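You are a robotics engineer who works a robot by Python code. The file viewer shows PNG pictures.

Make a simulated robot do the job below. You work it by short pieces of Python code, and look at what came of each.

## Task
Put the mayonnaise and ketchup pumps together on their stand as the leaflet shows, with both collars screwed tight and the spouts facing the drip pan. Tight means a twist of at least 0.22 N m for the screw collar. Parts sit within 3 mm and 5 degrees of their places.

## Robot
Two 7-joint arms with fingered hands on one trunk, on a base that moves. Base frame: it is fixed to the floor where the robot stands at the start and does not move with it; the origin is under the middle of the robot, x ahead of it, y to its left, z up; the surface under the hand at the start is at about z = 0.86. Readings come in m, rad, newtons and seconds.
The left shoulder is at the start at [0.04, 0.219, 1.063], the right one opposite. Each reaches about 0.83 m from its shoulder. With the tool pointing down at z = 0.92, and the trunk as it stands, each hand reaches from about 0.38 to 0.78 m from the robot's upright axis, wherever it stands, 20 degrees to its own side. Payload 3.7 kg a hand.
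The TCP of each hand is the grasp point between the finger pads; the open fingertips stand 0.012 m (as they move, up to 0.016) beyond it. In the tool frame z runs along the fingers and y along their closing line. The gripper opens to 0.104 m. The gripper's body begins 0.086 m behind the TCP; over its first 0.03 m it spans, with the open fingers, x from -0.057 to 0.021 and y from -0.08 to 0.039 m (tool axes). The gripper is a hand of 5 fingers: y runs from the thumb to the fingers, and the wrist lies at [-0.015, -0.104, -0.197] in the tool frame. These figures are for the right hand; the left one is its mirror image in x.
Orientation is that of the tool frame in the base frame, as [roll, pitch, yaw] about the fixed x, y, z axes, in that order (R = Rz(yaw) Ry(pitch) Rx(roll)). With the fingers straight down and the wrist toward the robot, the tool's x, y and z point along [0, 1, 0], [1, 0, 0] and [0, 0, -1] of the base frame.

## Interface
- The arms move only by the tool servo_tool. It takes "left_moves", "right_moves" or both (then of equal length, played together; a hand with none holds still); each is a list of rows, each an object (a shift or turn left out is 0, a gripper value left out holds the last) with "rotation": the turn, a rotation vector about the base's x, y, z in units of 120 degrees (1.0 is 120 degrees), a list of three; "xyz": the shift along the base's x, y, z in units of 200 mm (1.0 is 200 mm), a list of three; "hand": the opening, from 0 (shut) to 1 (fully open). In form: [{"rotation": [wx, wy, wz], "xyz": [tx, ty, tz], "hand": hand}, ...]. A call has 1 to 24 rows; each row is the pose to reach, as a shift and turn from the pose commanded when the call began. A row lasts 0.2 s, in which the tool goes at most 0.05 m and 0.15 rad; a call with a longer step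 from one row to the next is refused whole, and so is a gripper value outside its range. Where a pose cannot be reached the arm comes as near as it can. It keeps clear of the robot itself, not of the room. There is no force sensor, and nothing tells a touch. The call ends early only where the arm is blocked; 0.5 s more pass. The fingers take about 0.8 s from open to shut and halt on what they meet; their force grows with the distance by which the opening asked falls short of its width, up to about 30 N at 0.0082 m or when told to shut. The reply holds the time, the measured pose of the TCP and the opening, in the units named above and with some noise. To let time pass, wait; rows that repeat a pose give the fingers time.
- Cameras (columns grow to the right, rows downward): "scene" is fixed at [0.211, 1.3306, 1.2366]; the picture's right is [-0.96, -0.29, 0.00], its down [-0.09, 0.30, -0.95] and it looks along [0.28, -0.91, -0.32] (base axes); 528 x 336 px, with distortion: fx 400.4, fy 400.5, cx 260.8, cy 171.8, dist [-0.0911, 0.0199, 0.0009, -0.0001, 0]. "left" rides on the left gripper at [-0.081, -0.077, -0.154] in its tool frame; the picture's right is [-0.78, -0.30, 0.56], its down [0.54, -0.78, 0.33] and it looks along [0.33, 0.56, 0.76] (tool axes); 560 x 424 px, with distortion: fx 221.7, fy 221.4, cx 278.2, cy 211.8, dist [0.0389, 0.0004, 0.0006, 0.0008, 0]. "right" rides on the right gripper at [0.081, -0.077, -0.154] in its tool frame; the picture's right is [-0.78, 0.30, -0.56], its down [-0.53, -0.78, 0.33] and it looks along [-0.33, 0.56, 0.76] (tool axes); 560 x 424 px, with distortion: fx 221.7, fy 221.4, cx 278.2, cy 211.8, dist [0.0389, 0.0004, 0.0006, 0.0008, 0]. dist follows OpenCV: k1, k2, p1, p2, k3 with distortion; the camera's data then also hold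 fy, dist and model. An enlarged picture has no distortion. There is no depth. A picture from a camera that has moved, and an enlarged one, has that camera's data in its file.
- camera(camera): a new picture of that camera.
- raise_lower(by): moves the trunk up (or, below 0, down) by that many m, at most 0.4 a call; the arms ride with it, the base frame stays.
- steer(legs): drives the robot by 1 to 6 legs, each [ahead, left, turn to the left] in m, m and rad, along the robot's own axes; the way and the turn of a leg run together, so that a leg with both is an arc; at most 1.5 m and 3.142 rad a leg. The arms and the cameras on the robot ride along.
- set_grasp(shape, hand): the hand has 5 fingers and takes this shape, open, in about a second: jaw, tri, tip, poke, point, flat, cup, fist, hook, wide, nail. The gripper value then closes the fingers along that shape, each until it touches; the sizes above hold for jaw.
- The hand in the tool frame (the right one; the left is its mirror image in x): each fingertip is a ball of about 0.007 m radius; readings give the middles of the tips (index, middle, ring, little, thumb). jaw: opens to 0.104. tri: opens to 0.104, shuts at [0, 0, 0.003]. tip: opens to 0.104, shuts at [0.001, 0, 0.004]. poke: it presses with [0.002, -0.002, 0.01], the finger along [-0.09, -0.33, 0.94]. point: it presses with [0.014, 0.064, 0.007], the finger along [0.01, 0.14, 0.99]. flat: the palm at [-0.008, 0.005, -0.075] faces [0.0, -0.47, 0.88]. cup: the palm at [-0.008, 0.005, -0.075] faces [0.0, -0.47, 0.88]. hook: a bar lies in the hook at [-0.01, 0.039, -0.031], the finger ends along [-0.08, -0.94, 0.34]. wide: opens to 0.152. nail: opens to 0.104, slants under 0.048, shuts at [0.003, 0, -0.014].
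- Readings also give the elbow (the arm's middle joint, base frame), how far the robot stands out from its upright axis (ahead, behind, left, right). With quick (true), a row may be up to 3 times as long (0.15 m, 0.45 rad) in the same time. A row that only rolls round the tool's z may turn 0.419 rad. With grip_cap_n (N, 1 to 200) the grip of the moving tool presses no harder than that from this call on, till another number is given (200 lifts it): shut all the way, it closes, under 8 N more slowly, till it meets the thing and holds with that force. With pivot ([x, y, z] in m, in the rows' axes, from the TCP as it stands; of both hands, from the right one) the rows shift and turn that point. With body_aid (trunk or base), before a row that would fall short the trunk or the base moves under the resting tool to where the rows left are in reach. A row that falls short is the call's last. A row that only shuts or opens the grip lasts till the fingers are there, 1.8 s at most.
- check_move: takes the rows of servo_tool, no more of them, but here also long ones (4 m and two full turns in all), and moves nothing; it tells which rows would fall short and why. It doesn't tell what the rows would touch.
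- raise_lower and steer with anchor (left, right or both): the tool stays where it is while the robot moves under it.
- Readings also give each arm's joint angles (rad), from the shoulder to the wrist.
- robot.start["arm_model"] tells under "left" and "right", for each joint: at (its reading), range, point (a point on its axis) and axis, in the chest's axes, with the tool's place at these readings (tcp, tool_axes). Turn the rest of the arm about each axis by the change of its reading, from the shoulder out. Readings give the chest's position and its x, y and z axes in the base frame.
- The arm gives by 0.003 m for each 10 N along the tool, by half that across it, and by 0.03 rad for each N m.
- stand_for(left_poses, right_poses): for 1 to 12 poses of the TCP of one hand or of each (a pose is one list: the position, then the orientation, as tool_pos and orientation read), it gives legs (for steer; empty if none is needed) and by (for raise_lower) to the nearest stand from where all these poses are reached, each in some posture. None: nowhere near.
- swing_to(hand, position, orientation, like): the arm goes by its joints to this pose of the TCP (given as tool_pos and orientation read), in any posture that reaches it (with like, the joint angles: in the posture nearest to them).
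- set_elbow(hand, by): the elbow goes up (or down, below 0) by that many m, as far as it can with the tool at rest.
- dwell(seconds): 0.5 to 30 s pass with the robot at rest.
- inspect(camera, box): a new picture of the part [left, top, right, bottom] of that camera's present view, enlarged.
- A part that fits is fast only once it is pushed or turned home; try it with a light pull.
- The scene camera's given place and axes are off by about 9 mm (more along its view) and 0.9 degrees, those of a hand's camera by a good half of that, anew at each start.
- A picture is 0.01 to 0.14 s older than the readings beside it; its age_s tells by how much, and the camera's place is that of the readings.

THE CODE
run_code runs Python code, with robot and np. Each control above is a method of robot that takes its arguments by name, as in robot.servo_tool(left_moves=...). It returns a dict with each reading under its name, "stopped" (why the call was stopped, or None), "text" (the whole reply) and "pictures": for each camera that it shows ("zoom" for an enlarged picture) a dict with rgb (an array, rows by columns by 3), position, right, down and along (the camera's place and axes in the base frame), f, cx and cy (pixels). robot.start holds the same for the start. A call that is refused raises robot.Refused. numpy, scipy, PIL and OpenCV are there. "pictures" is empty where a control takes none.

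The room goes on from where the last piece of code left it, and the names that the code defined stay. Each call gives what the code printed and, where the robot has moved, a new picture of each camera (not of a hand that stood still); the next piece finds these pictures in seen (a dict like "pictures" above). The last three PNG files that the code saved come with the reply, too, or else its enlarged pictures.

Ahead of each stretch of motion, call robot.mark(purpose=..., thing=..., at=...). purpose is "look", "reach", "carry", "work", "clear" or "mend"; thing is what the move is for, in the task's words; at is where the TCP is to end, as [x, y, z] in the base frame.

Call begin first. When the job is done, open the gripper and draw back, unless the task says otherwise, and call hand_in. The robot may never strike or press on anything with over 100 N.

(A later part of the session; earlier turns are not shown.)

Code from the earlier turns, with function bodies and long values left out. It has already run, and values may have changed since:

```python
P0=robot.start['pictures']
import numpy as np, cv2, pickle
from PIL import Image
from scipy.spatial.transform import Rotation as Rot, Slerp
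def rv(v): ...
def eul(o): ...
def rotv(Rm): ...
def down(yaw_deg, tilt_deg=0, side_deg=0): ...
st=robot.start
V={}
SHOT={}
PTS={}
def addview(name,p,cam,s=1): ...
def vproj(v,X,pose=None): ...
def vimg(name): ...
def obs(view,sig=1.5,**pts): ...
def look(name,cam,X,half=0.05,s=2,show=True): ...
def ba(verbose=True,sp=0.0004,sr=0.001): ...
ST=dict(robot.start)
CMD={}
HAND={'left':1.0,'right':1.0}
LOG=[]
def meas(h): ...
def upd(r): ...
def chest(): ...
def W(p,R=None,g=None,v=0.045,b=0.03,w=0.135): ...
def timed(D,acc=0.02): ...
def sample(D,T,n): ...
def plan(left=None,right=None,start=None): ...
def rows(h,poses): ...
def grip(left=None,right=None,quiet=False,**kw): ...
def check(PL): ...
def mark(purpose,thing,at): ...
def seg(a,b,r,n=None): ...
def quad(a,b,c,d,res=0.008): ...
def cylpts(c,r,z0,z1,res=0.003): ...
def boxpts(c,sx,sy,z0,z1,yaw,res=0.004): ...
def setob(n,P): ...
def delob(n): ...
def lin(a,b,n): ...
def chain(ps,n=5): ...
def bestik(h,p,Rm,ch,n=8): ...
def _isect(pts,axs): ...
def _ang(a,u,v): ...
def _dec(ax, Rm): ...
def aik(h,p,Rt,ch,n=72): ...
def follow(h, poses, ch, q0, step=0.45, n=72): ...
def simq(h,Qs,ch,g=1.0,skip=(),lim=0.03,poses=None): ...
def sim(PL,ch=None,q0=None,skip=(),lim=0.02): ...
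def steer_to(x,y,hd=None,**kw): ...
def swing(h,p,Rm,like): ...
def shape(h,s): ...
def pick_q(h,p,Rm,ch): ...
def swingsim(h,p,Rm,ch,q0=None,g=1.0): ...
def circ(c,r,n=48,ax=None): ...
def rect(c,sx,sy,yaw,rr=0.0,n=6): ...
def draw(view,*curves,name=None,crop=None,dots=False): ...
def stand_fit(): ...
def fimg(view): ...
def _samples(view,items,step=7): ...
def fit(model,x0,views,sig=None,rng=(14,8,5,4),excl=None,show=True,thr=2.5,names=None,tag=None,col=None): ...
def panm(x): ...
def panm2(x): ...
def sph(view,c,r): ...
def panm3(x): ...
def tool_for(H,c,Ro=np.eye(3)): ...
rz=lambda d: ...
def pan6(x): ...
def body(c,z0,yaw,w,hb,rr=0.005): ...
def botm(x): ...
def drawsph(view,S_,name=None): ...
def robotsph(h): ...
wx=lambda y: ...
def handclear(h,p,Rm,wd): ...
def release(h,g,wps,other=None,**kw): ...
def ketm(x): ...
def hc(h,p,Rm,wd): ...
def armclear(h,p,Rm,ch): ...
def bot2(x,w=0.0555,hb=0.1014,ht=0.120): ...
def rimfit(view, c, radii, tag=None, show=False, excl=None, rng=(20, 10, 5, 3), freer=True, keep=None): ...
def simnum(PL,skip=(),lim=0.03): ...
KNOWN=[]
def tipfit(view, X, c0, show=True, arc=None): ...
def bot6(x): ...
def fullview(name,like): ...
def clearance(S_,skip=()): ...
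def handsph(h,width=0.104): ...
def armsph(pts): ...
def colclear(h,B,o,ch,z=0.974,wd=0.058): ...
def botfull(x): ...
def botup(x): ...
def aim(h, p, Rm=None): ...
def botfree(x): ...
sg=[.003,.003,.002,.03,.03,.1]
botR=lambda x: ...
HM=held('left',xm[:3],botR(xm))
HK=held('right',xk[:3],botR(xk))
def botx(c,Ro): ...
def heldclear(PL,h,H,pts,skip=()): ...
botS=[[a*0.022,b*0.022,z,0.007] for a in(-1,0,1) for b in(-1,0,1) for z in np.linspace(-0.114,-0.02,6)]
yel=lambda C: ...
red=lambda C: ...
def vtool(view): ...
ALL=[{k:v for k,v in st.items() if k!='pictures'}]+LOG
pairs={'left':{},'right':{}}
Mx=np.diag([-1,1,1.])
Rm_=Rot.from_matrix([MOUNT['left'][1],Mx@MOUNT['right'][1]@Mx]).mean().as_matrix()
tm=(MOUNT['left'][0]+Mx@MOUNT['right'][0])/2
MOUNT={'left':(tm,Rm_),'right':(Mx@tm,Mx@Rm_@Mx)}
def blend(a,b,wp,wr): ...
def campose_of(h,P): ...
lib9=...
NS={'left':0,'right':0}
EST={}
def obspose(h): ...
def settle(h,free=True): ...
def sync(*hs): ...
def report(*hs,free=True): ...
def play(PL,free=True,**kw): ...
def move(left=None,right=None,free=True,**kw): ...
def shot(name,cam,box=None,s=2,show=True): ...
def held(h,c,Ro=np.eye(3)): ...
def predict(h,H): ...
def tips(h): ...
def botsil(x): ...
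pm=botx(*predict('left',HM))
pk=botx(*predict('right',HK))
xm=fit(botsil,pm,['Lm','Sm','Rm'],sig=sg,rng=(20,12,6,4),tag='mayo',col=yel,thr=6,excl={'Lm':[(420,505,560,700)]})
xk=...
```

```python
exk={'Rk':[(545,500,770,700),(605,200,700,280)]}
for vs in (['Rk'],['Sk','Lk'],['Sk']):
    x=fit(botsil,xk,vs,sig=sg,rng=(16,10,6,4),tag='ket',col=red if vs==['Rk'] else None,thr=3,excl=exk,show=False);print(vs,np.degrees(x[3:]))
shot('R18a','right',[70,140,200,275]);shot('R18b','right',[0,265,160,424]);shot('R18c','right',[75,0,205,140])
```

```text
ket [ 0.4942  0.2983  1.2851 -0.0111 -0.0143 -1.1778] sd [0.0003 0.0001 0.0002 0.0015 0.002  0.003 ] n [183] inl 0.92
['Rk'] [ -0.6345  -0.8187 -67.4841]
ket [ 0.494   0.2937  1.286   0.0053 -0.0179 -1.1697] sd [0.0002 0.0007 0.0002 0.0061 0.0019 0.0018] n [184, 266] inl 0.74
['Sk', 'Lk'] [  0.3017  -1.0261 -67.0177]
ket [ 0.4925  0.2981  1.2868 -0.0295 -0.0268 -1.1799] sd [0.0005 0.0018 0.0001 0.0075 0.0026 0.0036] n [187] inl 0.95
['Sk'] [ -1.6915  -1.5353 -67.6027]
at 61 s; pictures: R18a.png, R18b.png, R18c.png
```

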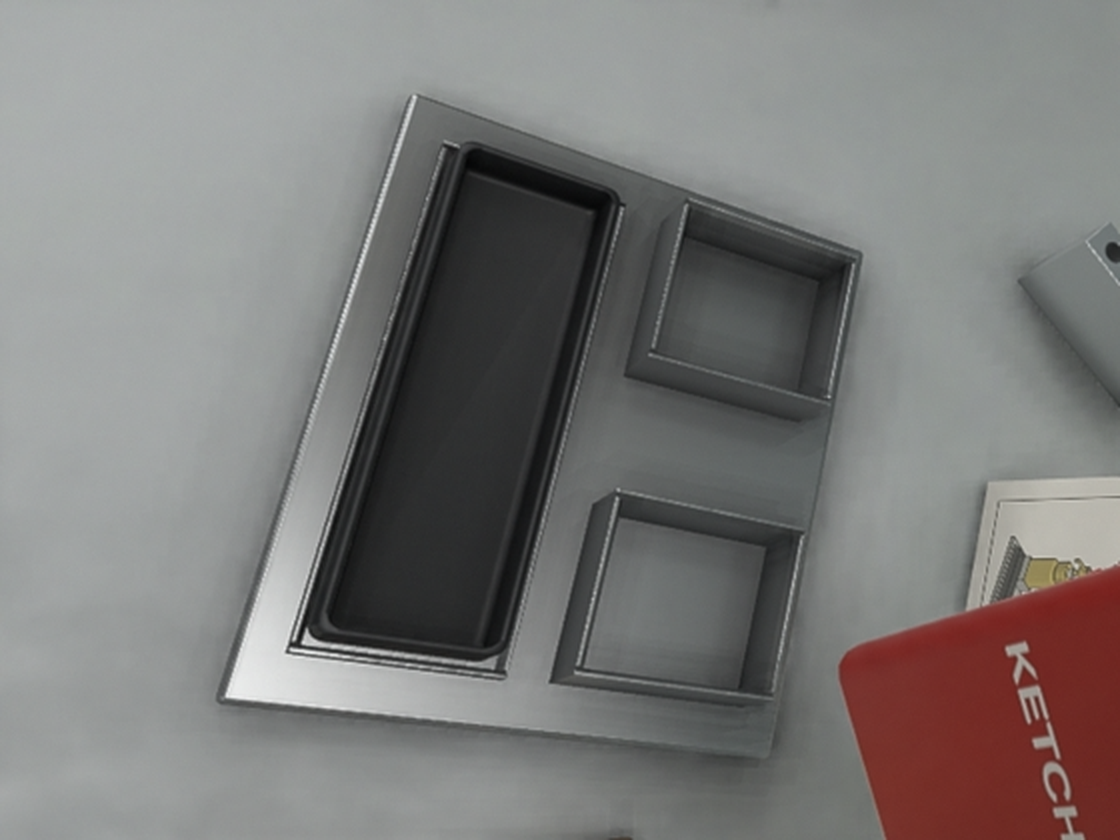

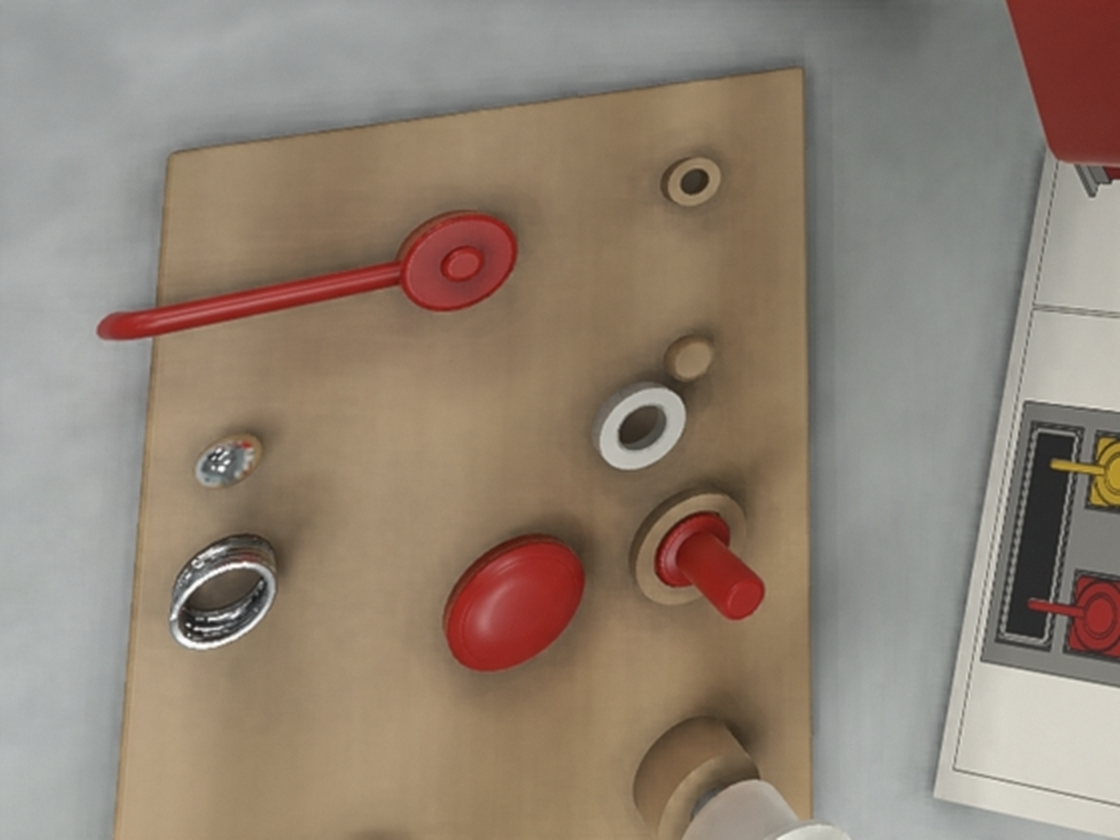

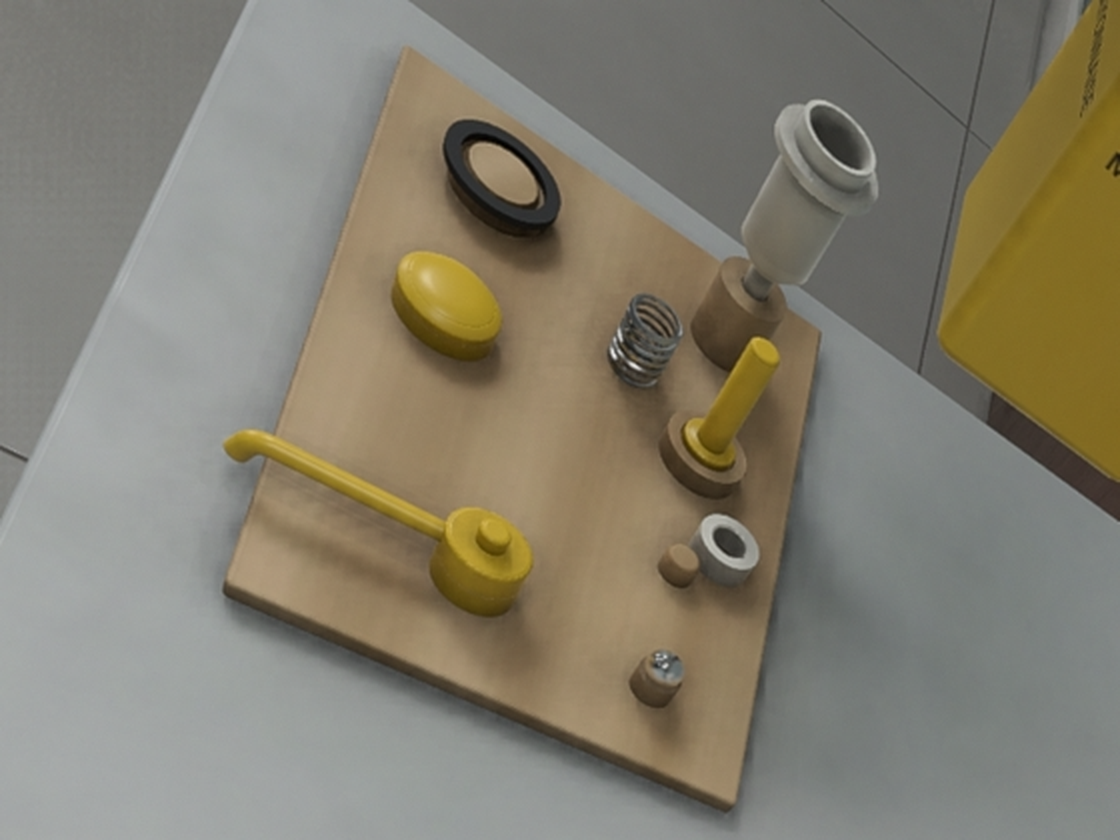

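```python
obs('R18a',sFL=(414,95),sFR=(219,699),mFL=(686,198),mBL=(859,258),mBR=(831,405),mFR=(648,356),kFL=(616,489),kBL=(805,531),kBR=(774,703),kFR=(574,674),fFL=(442,143),fFR=(288,652),fBR=(504,679),lf11=(1000,501))
obs('R18b',rhole=(695,180),rpeg=(463,263),rwp=(690,359),rsp=(641,428),rrod=(743,597),rspr=(221,604),rb1=(804,68),rb2=(168,153),lf12=(953,771),faBL=(1024,402),faBR=(981,660));obs('R18b',3,rball=(225,463))
obs('R18c',ycyl=(840,139),yrod=(765,352),ysp=(729,542),ypeg=(494,531),ygas=(502,173),yb1=(733,805),yb3=(406,45),yb4=(822,334),yspr=(657,320),ywp=(682,558));obs('R18c',3,yball=(666,667))
ba(sp=0.0007,sr=0.0016);CM,CK,CF=stand_fit()
xk=fit(botsil,xk,['Rk'],sig=sg,rng=(16,10,6,4),col=red,thr=3,excl=exk,show=False)
xm=fit(botsil,xm,['Lm'],sig=sg,rng=(16,10,6,4),col=yel,thr=3,excl={'Lm':[(420,505,560,700)]},show=False)
HK=held('right',xk[:3],botR(xk));HM=held('left',xm[:3],botR(xm))
YAW=-3.34;ZP=0.8703
ph,Rh=tool_for(HK,[*CK[:2],0.901+0.008+0.120],rz(YAW-90));pw,Rw=tool_for(HM,[0.53,0.60,1.09],rz(YAW))
setob('mcup',boxpts(CM,0.064,0.064,0.87,0.901,YAW));setob('kcup',boxpts(CK,0.064,0.064,0.87,0.901,YAW))
PL=plan(right=[W(ph+[0,0,0.07],Rh,v=0.035,b=0.05),W(ph,v=0.02)],left=[W(pw,Rw,v=0.035)])
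sim(PL);check(PL);heldclear(PL,'right',HK,botS)
mark('carry','ketchup bottle',ph-[0,0,0.038])
play(PL)
look('Rk','right',CK+[0,0,0.04],0.09);look('Sk','scene',CK+[0,0,0.04],0.13);look('Lk','left',CK+[0,0,0.03],0.1)
```

```text
scene [ 8.2  4.1  5.6 10.3 -2.8 -0.1] +- [1.  0.9 1.1 0.7 0.8 0.9]
left [-0.  -4.5  1.4 -1.9  3.1 -4.3] +- [0.4 0.4 0.6 1.1 1.  1. ]
right [  0.1   0.9   3.6 -10.4   3.4   5.1] +- [0.6 0.5 0.7 1.3 1.4 1. ]
  outlier cL fFR [-1.7 -4.9]
  outlier rbR rspr [ 1.  -4.7]
  outlier R1a faTL [ 4.7 -1.1]
  outlier R2a mBL [-6.5 -1.4]
  outlier R2c kFR [ 1.2 -6.1]
  outlier ybS2 ysp [-5.2 -0.2]
  outlier dlS d2br [ 4.  -2.9]
  outlier L9 rb1 [-5.9 -3.3]
rms px 1.7347928398619132 n 338 shot noise [0.46 0.34 0.28 0.66 0.42 0.81]
mayo cup [0.5233 0.4779 0.9009] ket cup [0.5168 0.3663 0.901 ] frame [0.4462 0.4262 0.8762] yaw -3.338548655177959 dist 0.11182227943567712
fit [ 0.4949  0.2988  1.2851 -0.0109 -0.0154 -1.1774] sd [0.0003 0.0001 0.0002 0.0015 0.002  0.003 ] n [183] inl 0.92
fit [ 0.4916  0.606   1.2825  0.0081 -0.0041 -0.0566] sd [0.0002 0.0002 0.0002 0.0019 0.0018 0.0031] n [212] inl 0.93
left 11 rows margin 0.40 q [ 1.61  0.73 -1.37  1.28  2.08 -1.39 -1.25] {}
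right 11 rows margin 0.71 q [ 1.63  0.58 -1.6   1.81  1.11 -1.12  0.6 ] {}
  arm-arm 0.133 at 8
11 rows: every row is in reach
right held {'kcup': (0.007, 10)}
left p [0.5287 0.6024 1.0914] err mm [-1.1  2.  -0.1] mrad [-0.2 -5.1  3.1] w 0.0321 q [ 1.53  0.71 -1.23  1.29  1.99 -1.44 -1.21]
right p [0.512  0.3676 1.0297] err mm [-2.4  1.7 -0.1] mrad [-2.5  2.8 -1.1] w 0.03 q [ 1.85  0.56 -1.86  1.81  1.2  -0.95  0.69]
at 64 s; pictures: scene, right, left, Rk.png, Sk.png, Lk.png
```

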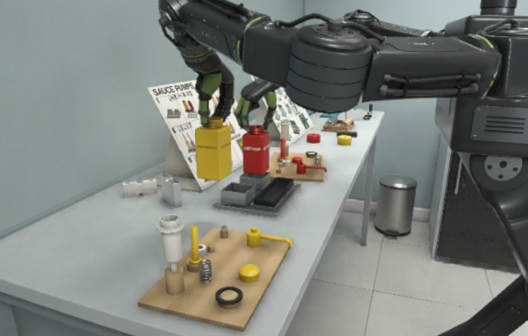

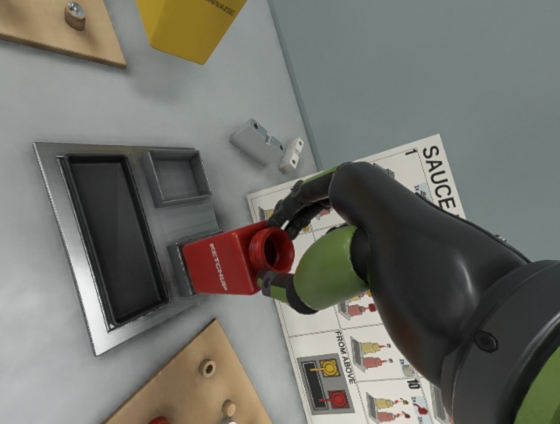

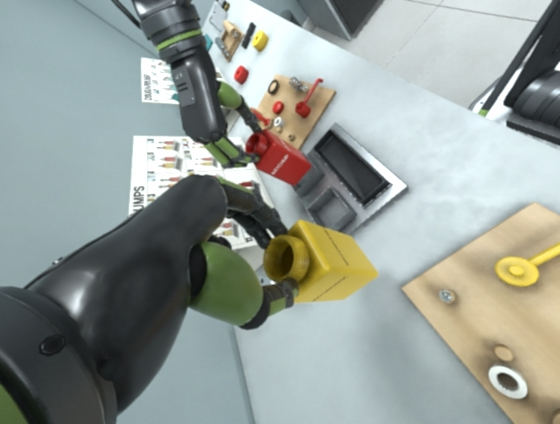

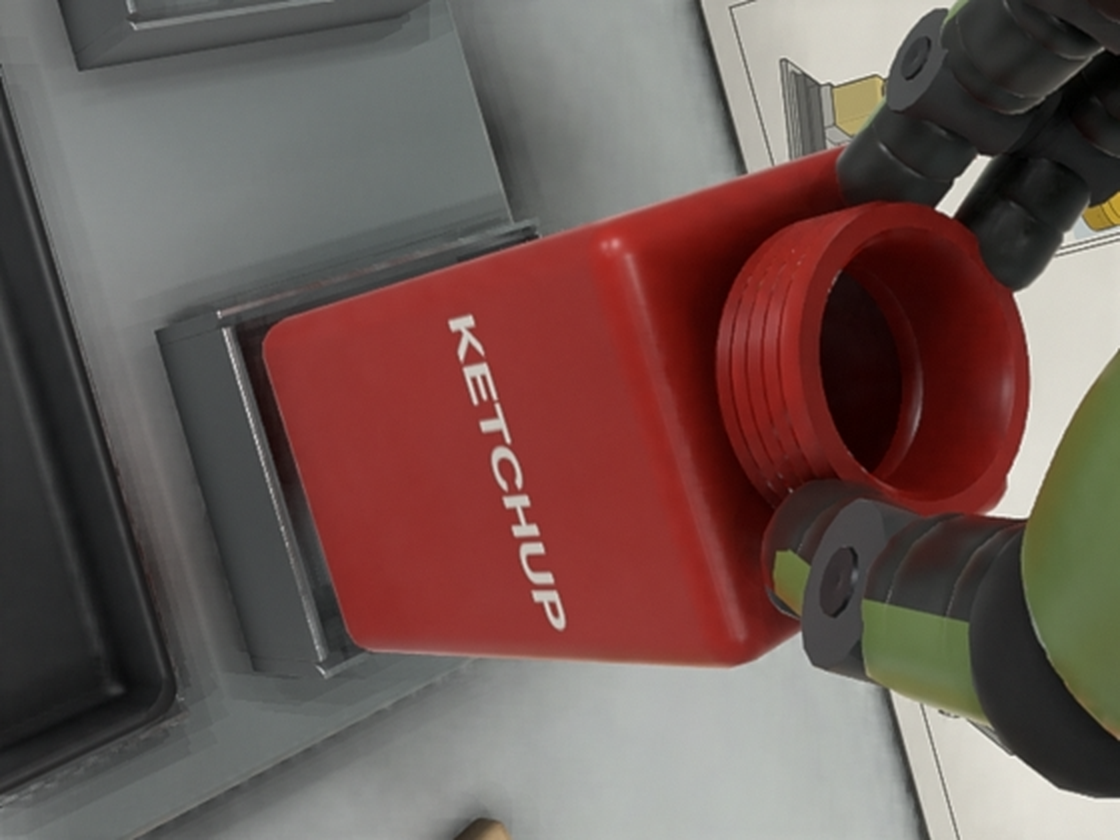

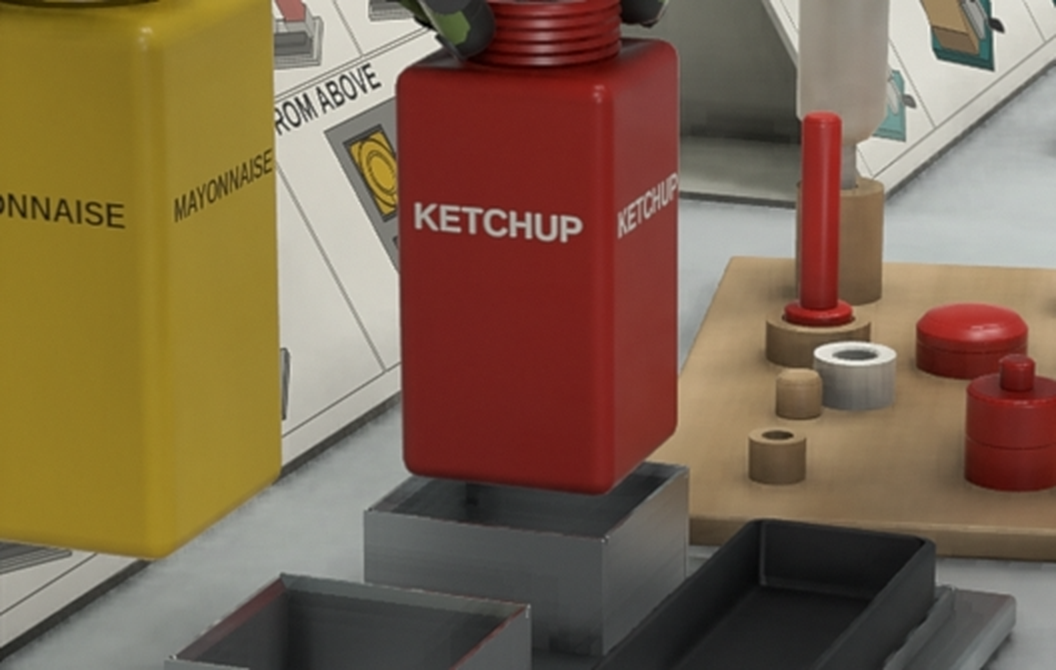

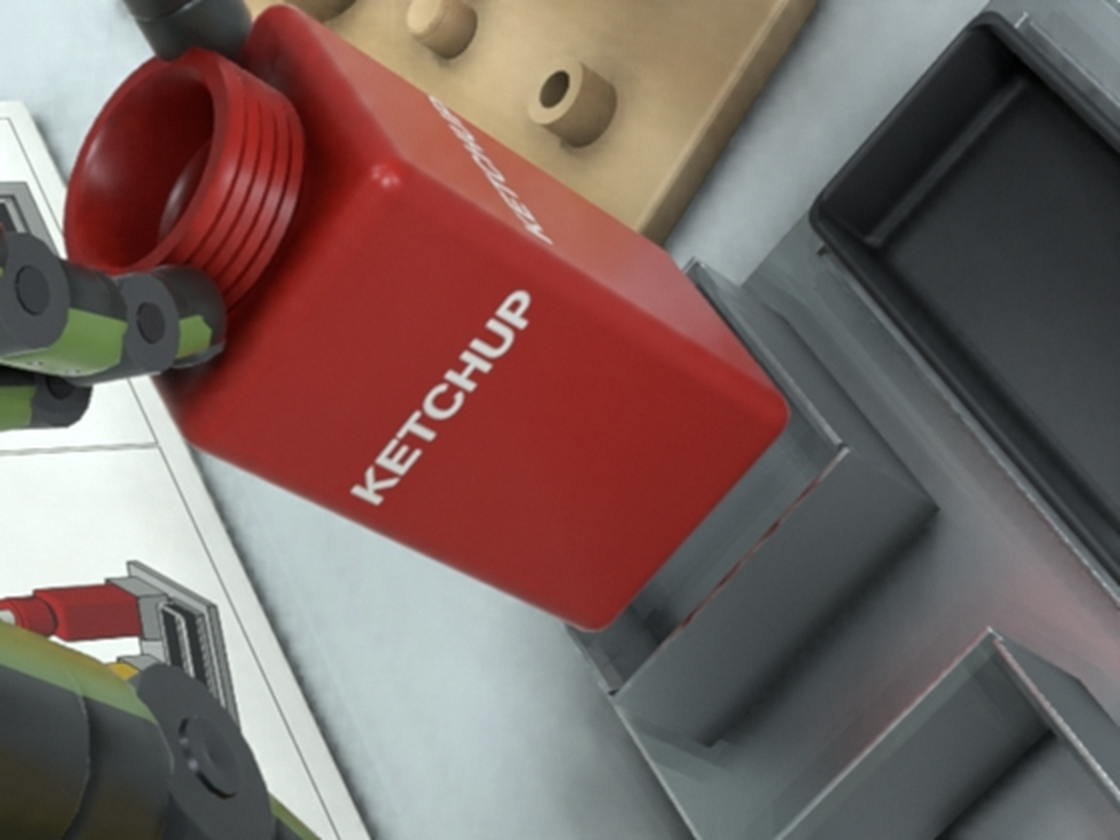

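```python
obs('Rk',2,kFL=(217,312),kFR=(324,675),kBL=(537,219),mFR=(131,29),lf11=(731,8))
obs('Lk',2,kFR=(696,259),kFL=(849,450),kBL=(611,698),mFR=(991,628),rhole=(554,89))
ba(sp=0.0007,sr=0.0016,verbose=False);CM,CK,CF=stand_fit();print(SHOT[V['Rk']['shot']]*1000,SHOT[V['Lk']['shot']]*1000)
pk=botx(*predict('right',HK))
exk={'Rk':[(760,470,1020,700),(835,130,960,215)],'Lk':[(0,0,250,60),(0,240,235,430)],'Sk':[(430,0,500,65)]}
for vs in (['Rk'],['Lk'],['Sk'],['Rk','Lk','Sk']):
    x=fit(botsil,pk,vs,sig=[.002,.002,.002,.015,.015,.03],rng=(14,10,6,4),tag='ket',col=red,thr=3,excl=exk,show=len(vs)>1);print(vs,np.degrees(x[3:]),'foot',(x[:3]+botR(x)@[0,0,-0.12]-CK)*1000)
```

```text
mayo cup [0.5233 0.4778 0.9011] ket cup [0.5168 0.3662 0.9012] frame [0.4462 0.4262 0.8763] yaw -3.3366425395826105 dist 0.11179510708546177
[-0.1391  0.3006 -0.0801 -0.7293 -0.1648  0.3718] [ 0.6739  0.2486 -0.1427 -0.6426  1.8989 -0.1542]
ket [ 0.5142  0.3665  1.0294 -0.0049  0.0024 -1.6295] sd [0.0004 0.0002 0.0003 0.0015 0.0024 0.0029] n [228] inl 0.95
['Rk'] [ -0.2834   0.1398 -93.3617] foot [-2.9438 -0.3413  8.242 ]
ket [ 0.5143  0.3651  1.0283 -0.0122  0.0041 -1.6199] sd [0.0003 0.0009 0.0004 0.0053 0.0021 0.0035] n [228] inl 0.89
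['Lk'] [ -0.6999   0.2355 -92.8126] foot [-3.0707 -2.5974  7.1566]
ket [ 0.5143  0.3643  1.0293 -0.0141 -0.0011 -1.5944] sd [0.0005 0.0014 0.0005 0.0081 0.0029 0.0049] n [163] inl 0.96
['Sk'] [ -0.8073  -0.0608 -91.3512] foot [-2.3586 -3.6111  8.1709]
ket [ 0.5134  0.3673  1.0304 -0.0111  0.001  -1.6081] sd [0.0001 0.0001 0.0001 0.0011 0.001  0.0019] n [224, 226, 164] inl 0.63
['Rk', 'Lk', 'Sk'] [ -0.634    0.0557 -92.1353] foot [-3.5219 -0.2014  9.2673]
at 64 s; pictures: ket.png
```

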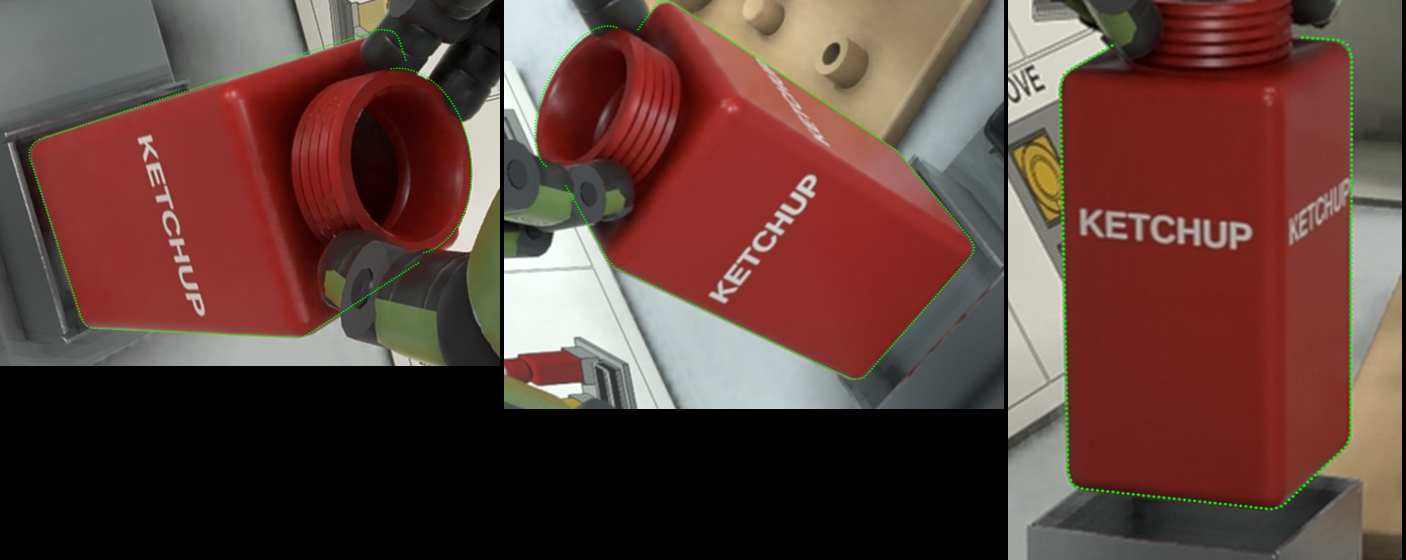

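```python
p0,R0=CMD['right'];d=np.array([0.003,0.0,0]);R1=rv([0.005,0,-0.005])@R0
mark('carry','ketchup bottle',p0+d+[0,0,-0.039])
move(right=[W(p0+d+[0,0,-0.004],R1,v=0.006,b=0.002),W(p0+d+[0,0,-0.033],v=0.012,b=0),W(p0+d+[0,0,-0.0392],v=0.005)],free=False)
look('Rk','right',CK+[0,0,0.02],0.09,show=False);look('Sk','scene',CK+[0,0,0.03],0.13)
pk=botx(*predict('right',HK))
up=lambda x:[(a,b,{'keep':(lambda v,X,u,n,k=c['keep']:X[2]>0.905 and k(v,X,u,n))}) for a,b,c in botsil(x)]
x=fit(up,pk,['Sk'],sig=[.002,.001,.002,.01,.015,.03],rng=(10,6,4),tag='ket',col=red,thr=3);print(np.degrees(x[3:]),'foot',(x[:3]+botR(x)@[0,0,-0.12]-CK)*1000)
```

```text
right p [0.5166 0.3676 0.9915] err mm [1.2 0.3 1.1] mrad [ 3.  -3.1  3.1] w 0.03 q [ 1.76  0.56 -1.88  1.8   1.09 -0.9   0.74]
ket [ 0.5175  0.3671  0.992   0.0026  0.0018 -1.5881] sd [0.0004 0.001  0.0004 0.0087 0.0043 0.0049] n [85] inl 0.99
[  0.1511   0.1016 -90.9897] foot [  0.4649   1.2073 -29.2034]
at 65 s; pictures: scene, right, Sk.png, ket.png
```

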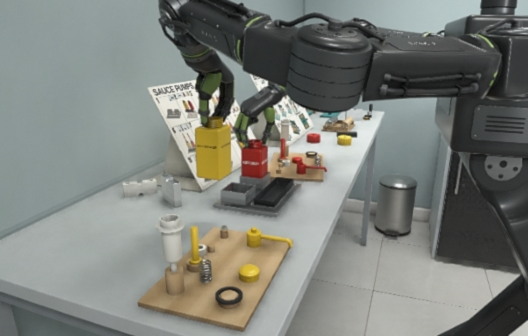

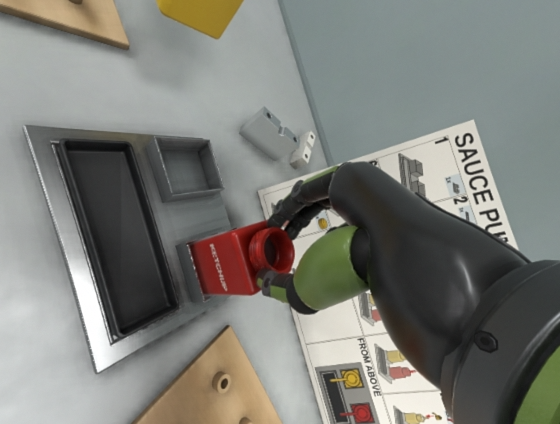

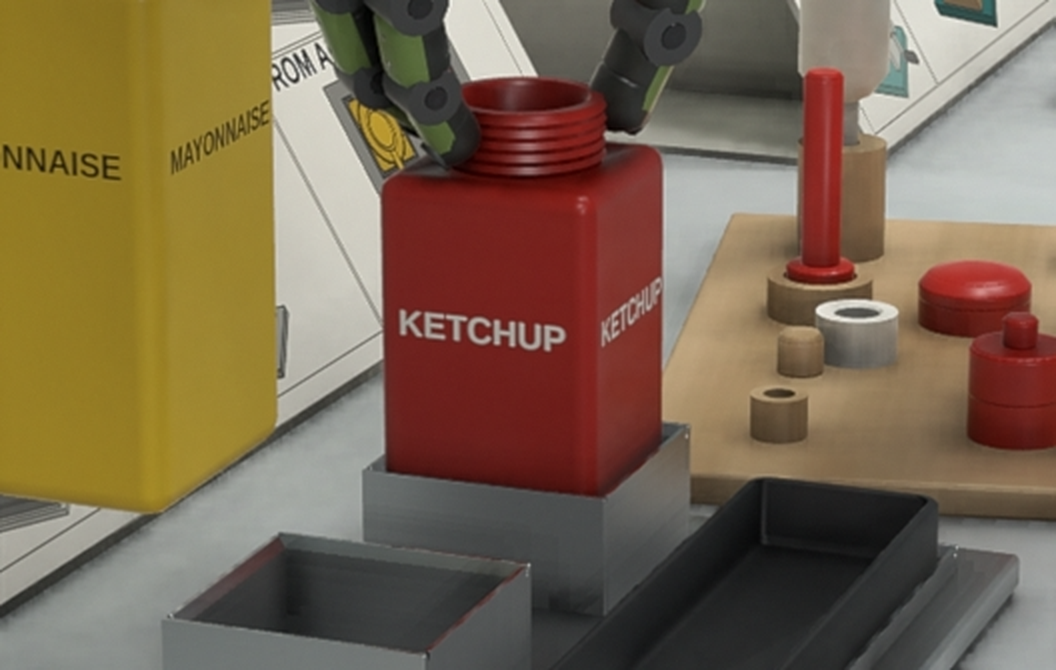

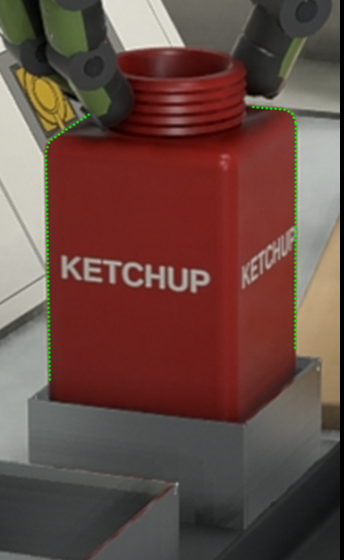

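```python
p0,R0=CMD['right'];setob('kbot',boxpts(CK,0.0555,0.0555,0.87,0.973,YAW))
ph,Rh=tool_for(HM,[*CM[:2],0.901+0.008+0.120],rz(YAW));pl0=CMD['left'][0]
rc=PTS['rcyl']
PL=release('right',0.52,[W(p0+[0,0,0.055],v=0.025,b=0.03),W(rc+[0,0.03,0.06],down(45),b=0.03),W(rc+[0,0,0.035],v=0.02)],other=[W(pl0+[0,-0.03,0],v=0.008),W(ph+[0,0,0.035],Rh,v=0.025,b=0.03),W(ph,v=0.015)])
sim(PL);check(PL);heldclear(PL,'left',HM,botS)
mark('carry','mayonnaise bottle',ph-[0,0,0.038])
play(PL)
look('Lm','left',CM+[0,0,0.04],0.09);look('Sm','scene',CM+[0,0,0.04],0.13);look('Rm','right',(CM+CK)/2+[0,0,0.04],0.13)
```

```text
left 13 rows margin 0.67 q [ 1.6   0.52 -1.57  1.35  2.06 -1.08 -1.1 ] {}
right 13 rows margin 0.69 q [ 1.19  1.15 -0.98  1.45  1.72 -1.23 -0.57] {('hand', 'kbot'): (0.001, 0)}
  arm-arm 0.121 at 2
13 rows: every row is in reach
left held {'mcup': (0.007, 12)}
left p [0.5225 0.4801 1.0302] err mm [-0.6  2.2 -0.4] mrad [-0.9  6.2  1.7] w 0.0321 q [ 1.46  0.51 -1.33  1.35  1.87 -1.21 -1.04]
right p [0.5122 0.06   1.0312] err mm [-0.1  1.   3.6] mrad [ 0.2 -3.7  2.9] w 0.0549 q [ 1.75  1.19 -1.76  1.45  2.   -1.   -0.64]
at 70 s; pictures: scene, right, left, Lm.png, Sm.png, Rm.png
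```

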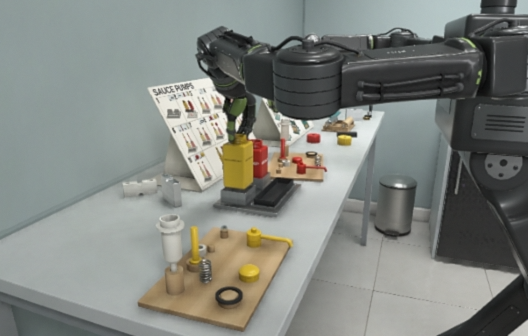

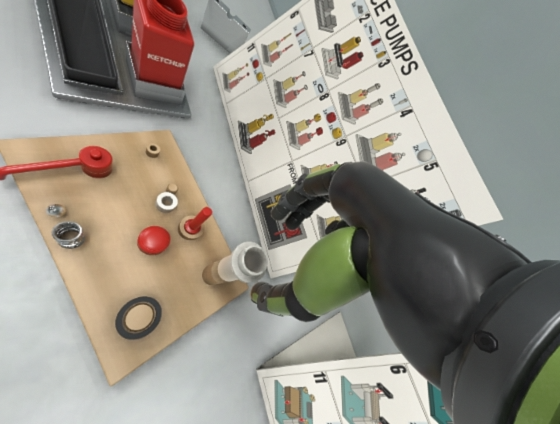

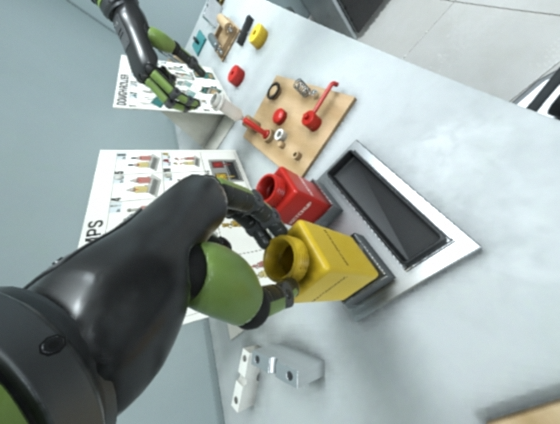

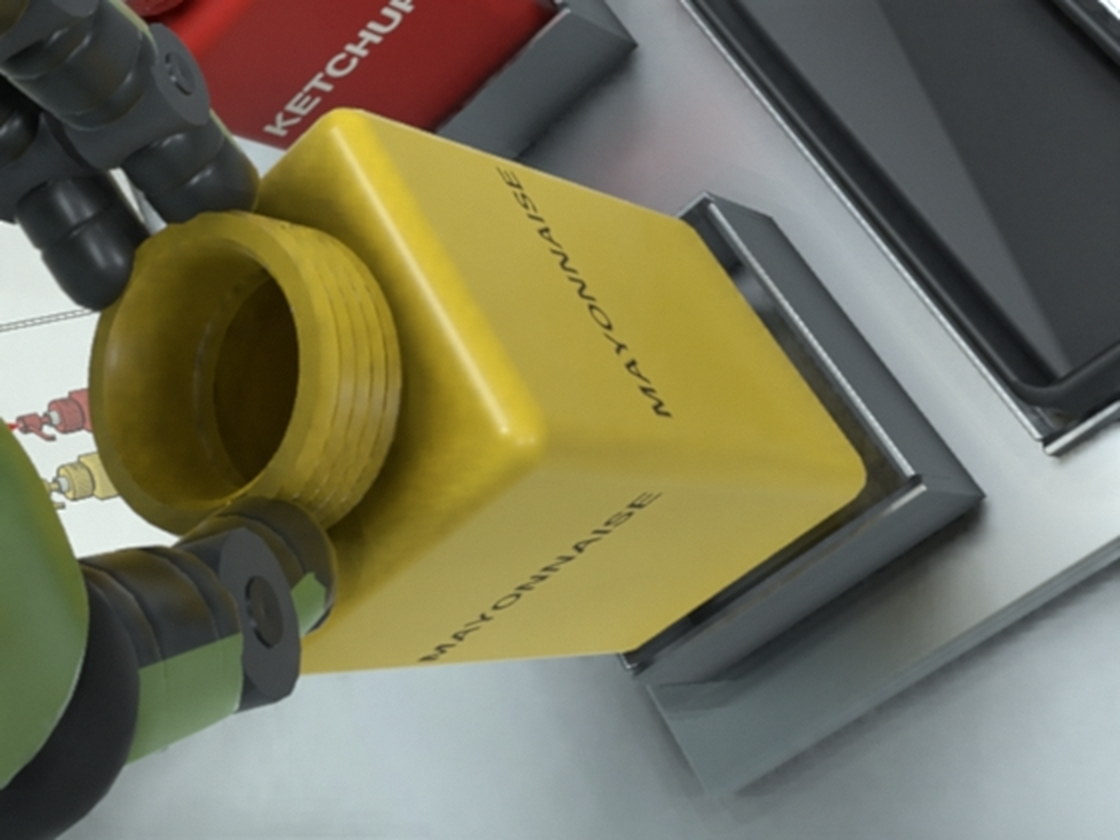

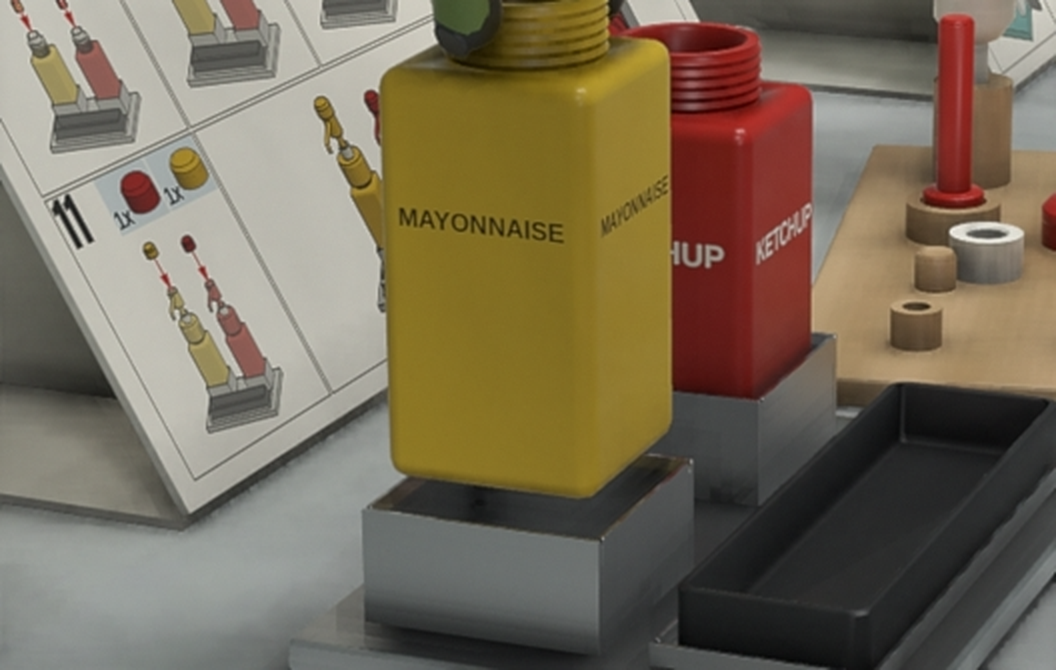

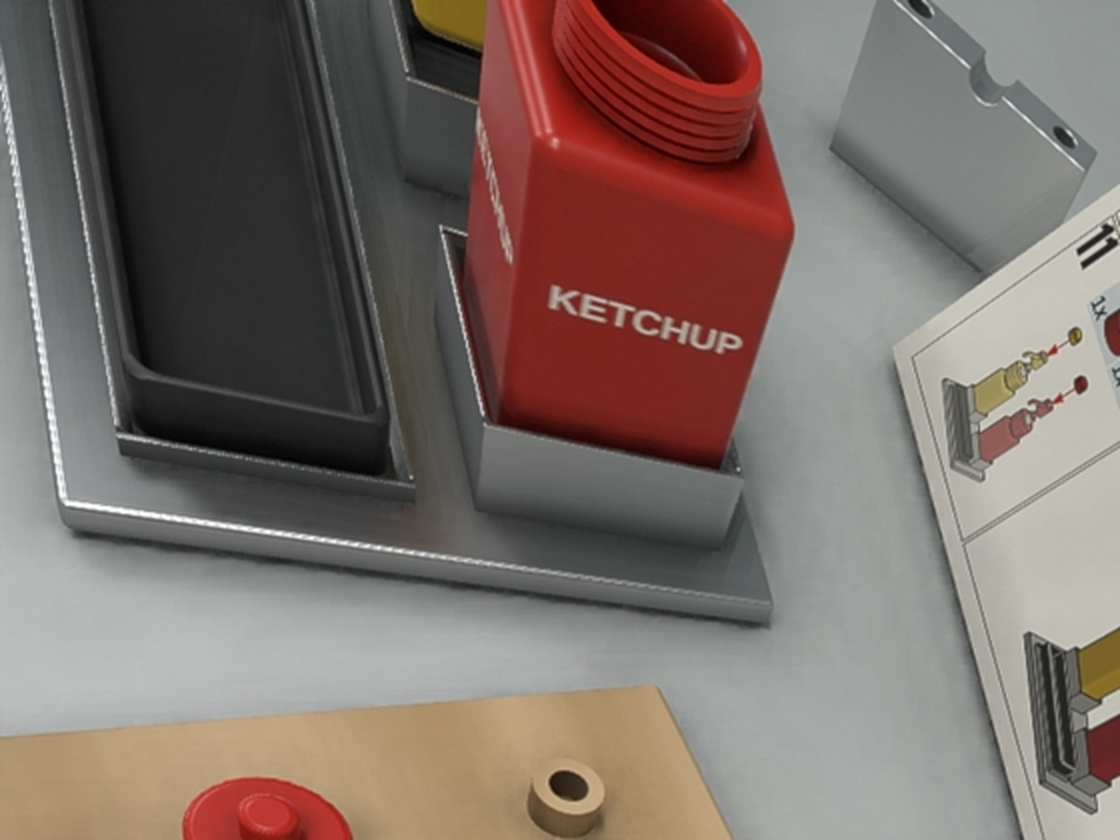

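```python
obs('Lm',2,mFR=(708,192),mFL=(924,486),mBL=(633,674),kFL=(563,8),fBL=(1051,453))
obs('Rm',2,kFL=(440,227),kFR=(485,424),kBR=(742,476),fFR=(118,434),fBR=(415,485),mFR=(407,78),rhole=(568,785),rb1=(657,686),lf11=(912,357),h3=(1064,136),sBR=(772,606))
ba(sp=0.001,sr=0.002,verbose=False);CM,CK,CF=stand_fit();print(SHOT[V['Lm']['shot']]*1000,SHOT[V['Rm']['shot']]*1000)
pm=botx(*predict('left',HM))
exm={'Lm':[(170,490,340,700)],'Sm':[(430,0,505,62)]}
for vs in (['Lm'],['Sm'],['Lm','Sm']):
    x=fit(botsil,pm,vs,sig=[.002,.002,.002,.015,.015,.03],rng=(14,10,6,4),tag='mayo',col=yel,thr=3,excl=exm,show=len(vs)>1);print(vs,np.degrees(x[3:]),'foot',(x[:3]+botR(x)@[0,0,-0.12]-CM)*1000)
```

```text
mayo cup [0.5234 0.4778 0.9009] ket cup [0.5168 0.3663 0.901 ] frame [0.4462 0.4264 0.8763] yaw -3.356181510422145 dist 0.1117544351572703
[ 0.2205  0.0489  0.1077 -0.6303  0.2649  0.0449] [-0.1446  0.7287  0.2751 -0.9679  1.7708 -0.1486]
mayo [ 0.5236  0.4788  1.028   0.0106  0.0125 -0.0563] sd [0.0002 0.0002 0.0002 0.0017 0.0016 0.0031] n [255] inl 0.91
['Lm'] [ 0.6066  0.7165 -3.2232] foot [-1.29    2.2109  7.0907]
mayo [ 0.5229  0.4768  1.029  -0.0038 -0.003  -0.0217] sd [0.0006 0.0014 0.0005 0.0082 0.0035 0.0064] n [168] inl 0.88
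['Sm'] [-0.2205 -0.1747 -1.2424] foot [-0.1415 -1.5062  8.0944]
mayo [ 0.5211  0.4809  1.0305 -0.0037 -0.0046 -0.0523] sd [0.0001 0.0002 0.0001 0.0014 0.0013 0.0032] n [245, 169] inl 0.51
['Lm', 'Sm'] [-0.2134 -0.2659 -2.9967] foot [-1.718   2.6487  9.5766]
at 70 s; pictures: mayo.png
```

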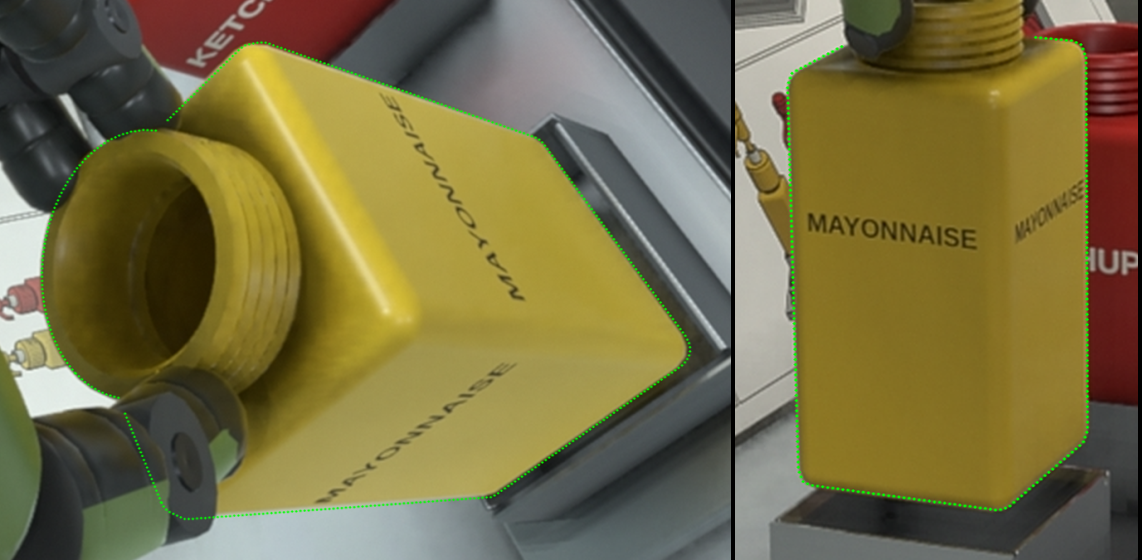

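```python
dM=np.array([0.0015,-0.0023,0])
look('Rc','right',PTS['rcyl']-[0,0,0.03],0.055)
def cylm(x,ax=None):
    # x: top centre(3), r_out, r_in, r_flange, h_top, t_flange, len_body
    c=x[:3];C=lambda dz,r:circ(c-[0,0,dz],r)
    def outside(v,P,u,m=4): return cv2.pointPolygonTest(cv2.convexHull(vproj(v,P).astype(np.float32)),(float(u[0]),float(u[1])),True)<-m
    top=np.vstack([C(0,x[3]),C(x[6],x[3])]);fl=np.vstack([C(x[6],x[5]),C(x[6]+x[7],x[5])]);bd=np.vstack([C(x[6]+x[7],x[3]),C(x[8],x[3])])
    return [('curve',C(0,x[4])),('curve',C(0,x[3])),('hull',fl,{'keep':lambda v,X,u,n:outside(v,top,u)}),('hull',bd,{'keep':lambda v,X,u,n:outside(v,fl,u) and X[2]>c[2]-x[8]+0.002})]
xc=fit(cylm,np.r_[PTS['ycyl'],0.014,0.012,0.0196,0.0115,0.0035,0.06],['ybS1','L2a','R18c'],sig=[.002,.002,.002,.001,.001,.001,.002,.001,.001],rng=(6,4,3),tag='ycyl',thr=1.5)
xr=fit(cylm,np.r_[PTS['rcyl'],xc[3:]],['Rc','rbS','L3c'],sig=[.002,.002,.002,.001,.001,.001,.002,.001,.001],rng=(8,5,3),tag='rcyl',thr=1.5)
```

```text
ycyl [0.4862 0.8601 0.9923 0.0142 0.0121 0.0201 0.0102 0.004  0.06  ] sd [0.0001 0.0001 0.0001 0.0001 0.0001 0.0001 0.0003 0.0003 0.001 ] n [170, 127, 109] inl 0.87
rcyl [0.5129 0.058  0.9925 0.0141 0.0121 0.02   0.0103 0.0039 0.06  ] sd [0.0001 0.     0.0001 0.     0.     0.0001 0.0002 0.0003 0.001 ] n [259, 102, 128] inl 0.68
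at 70 s; pictures: Rc.png, ycyl.png, rcyl.png
```

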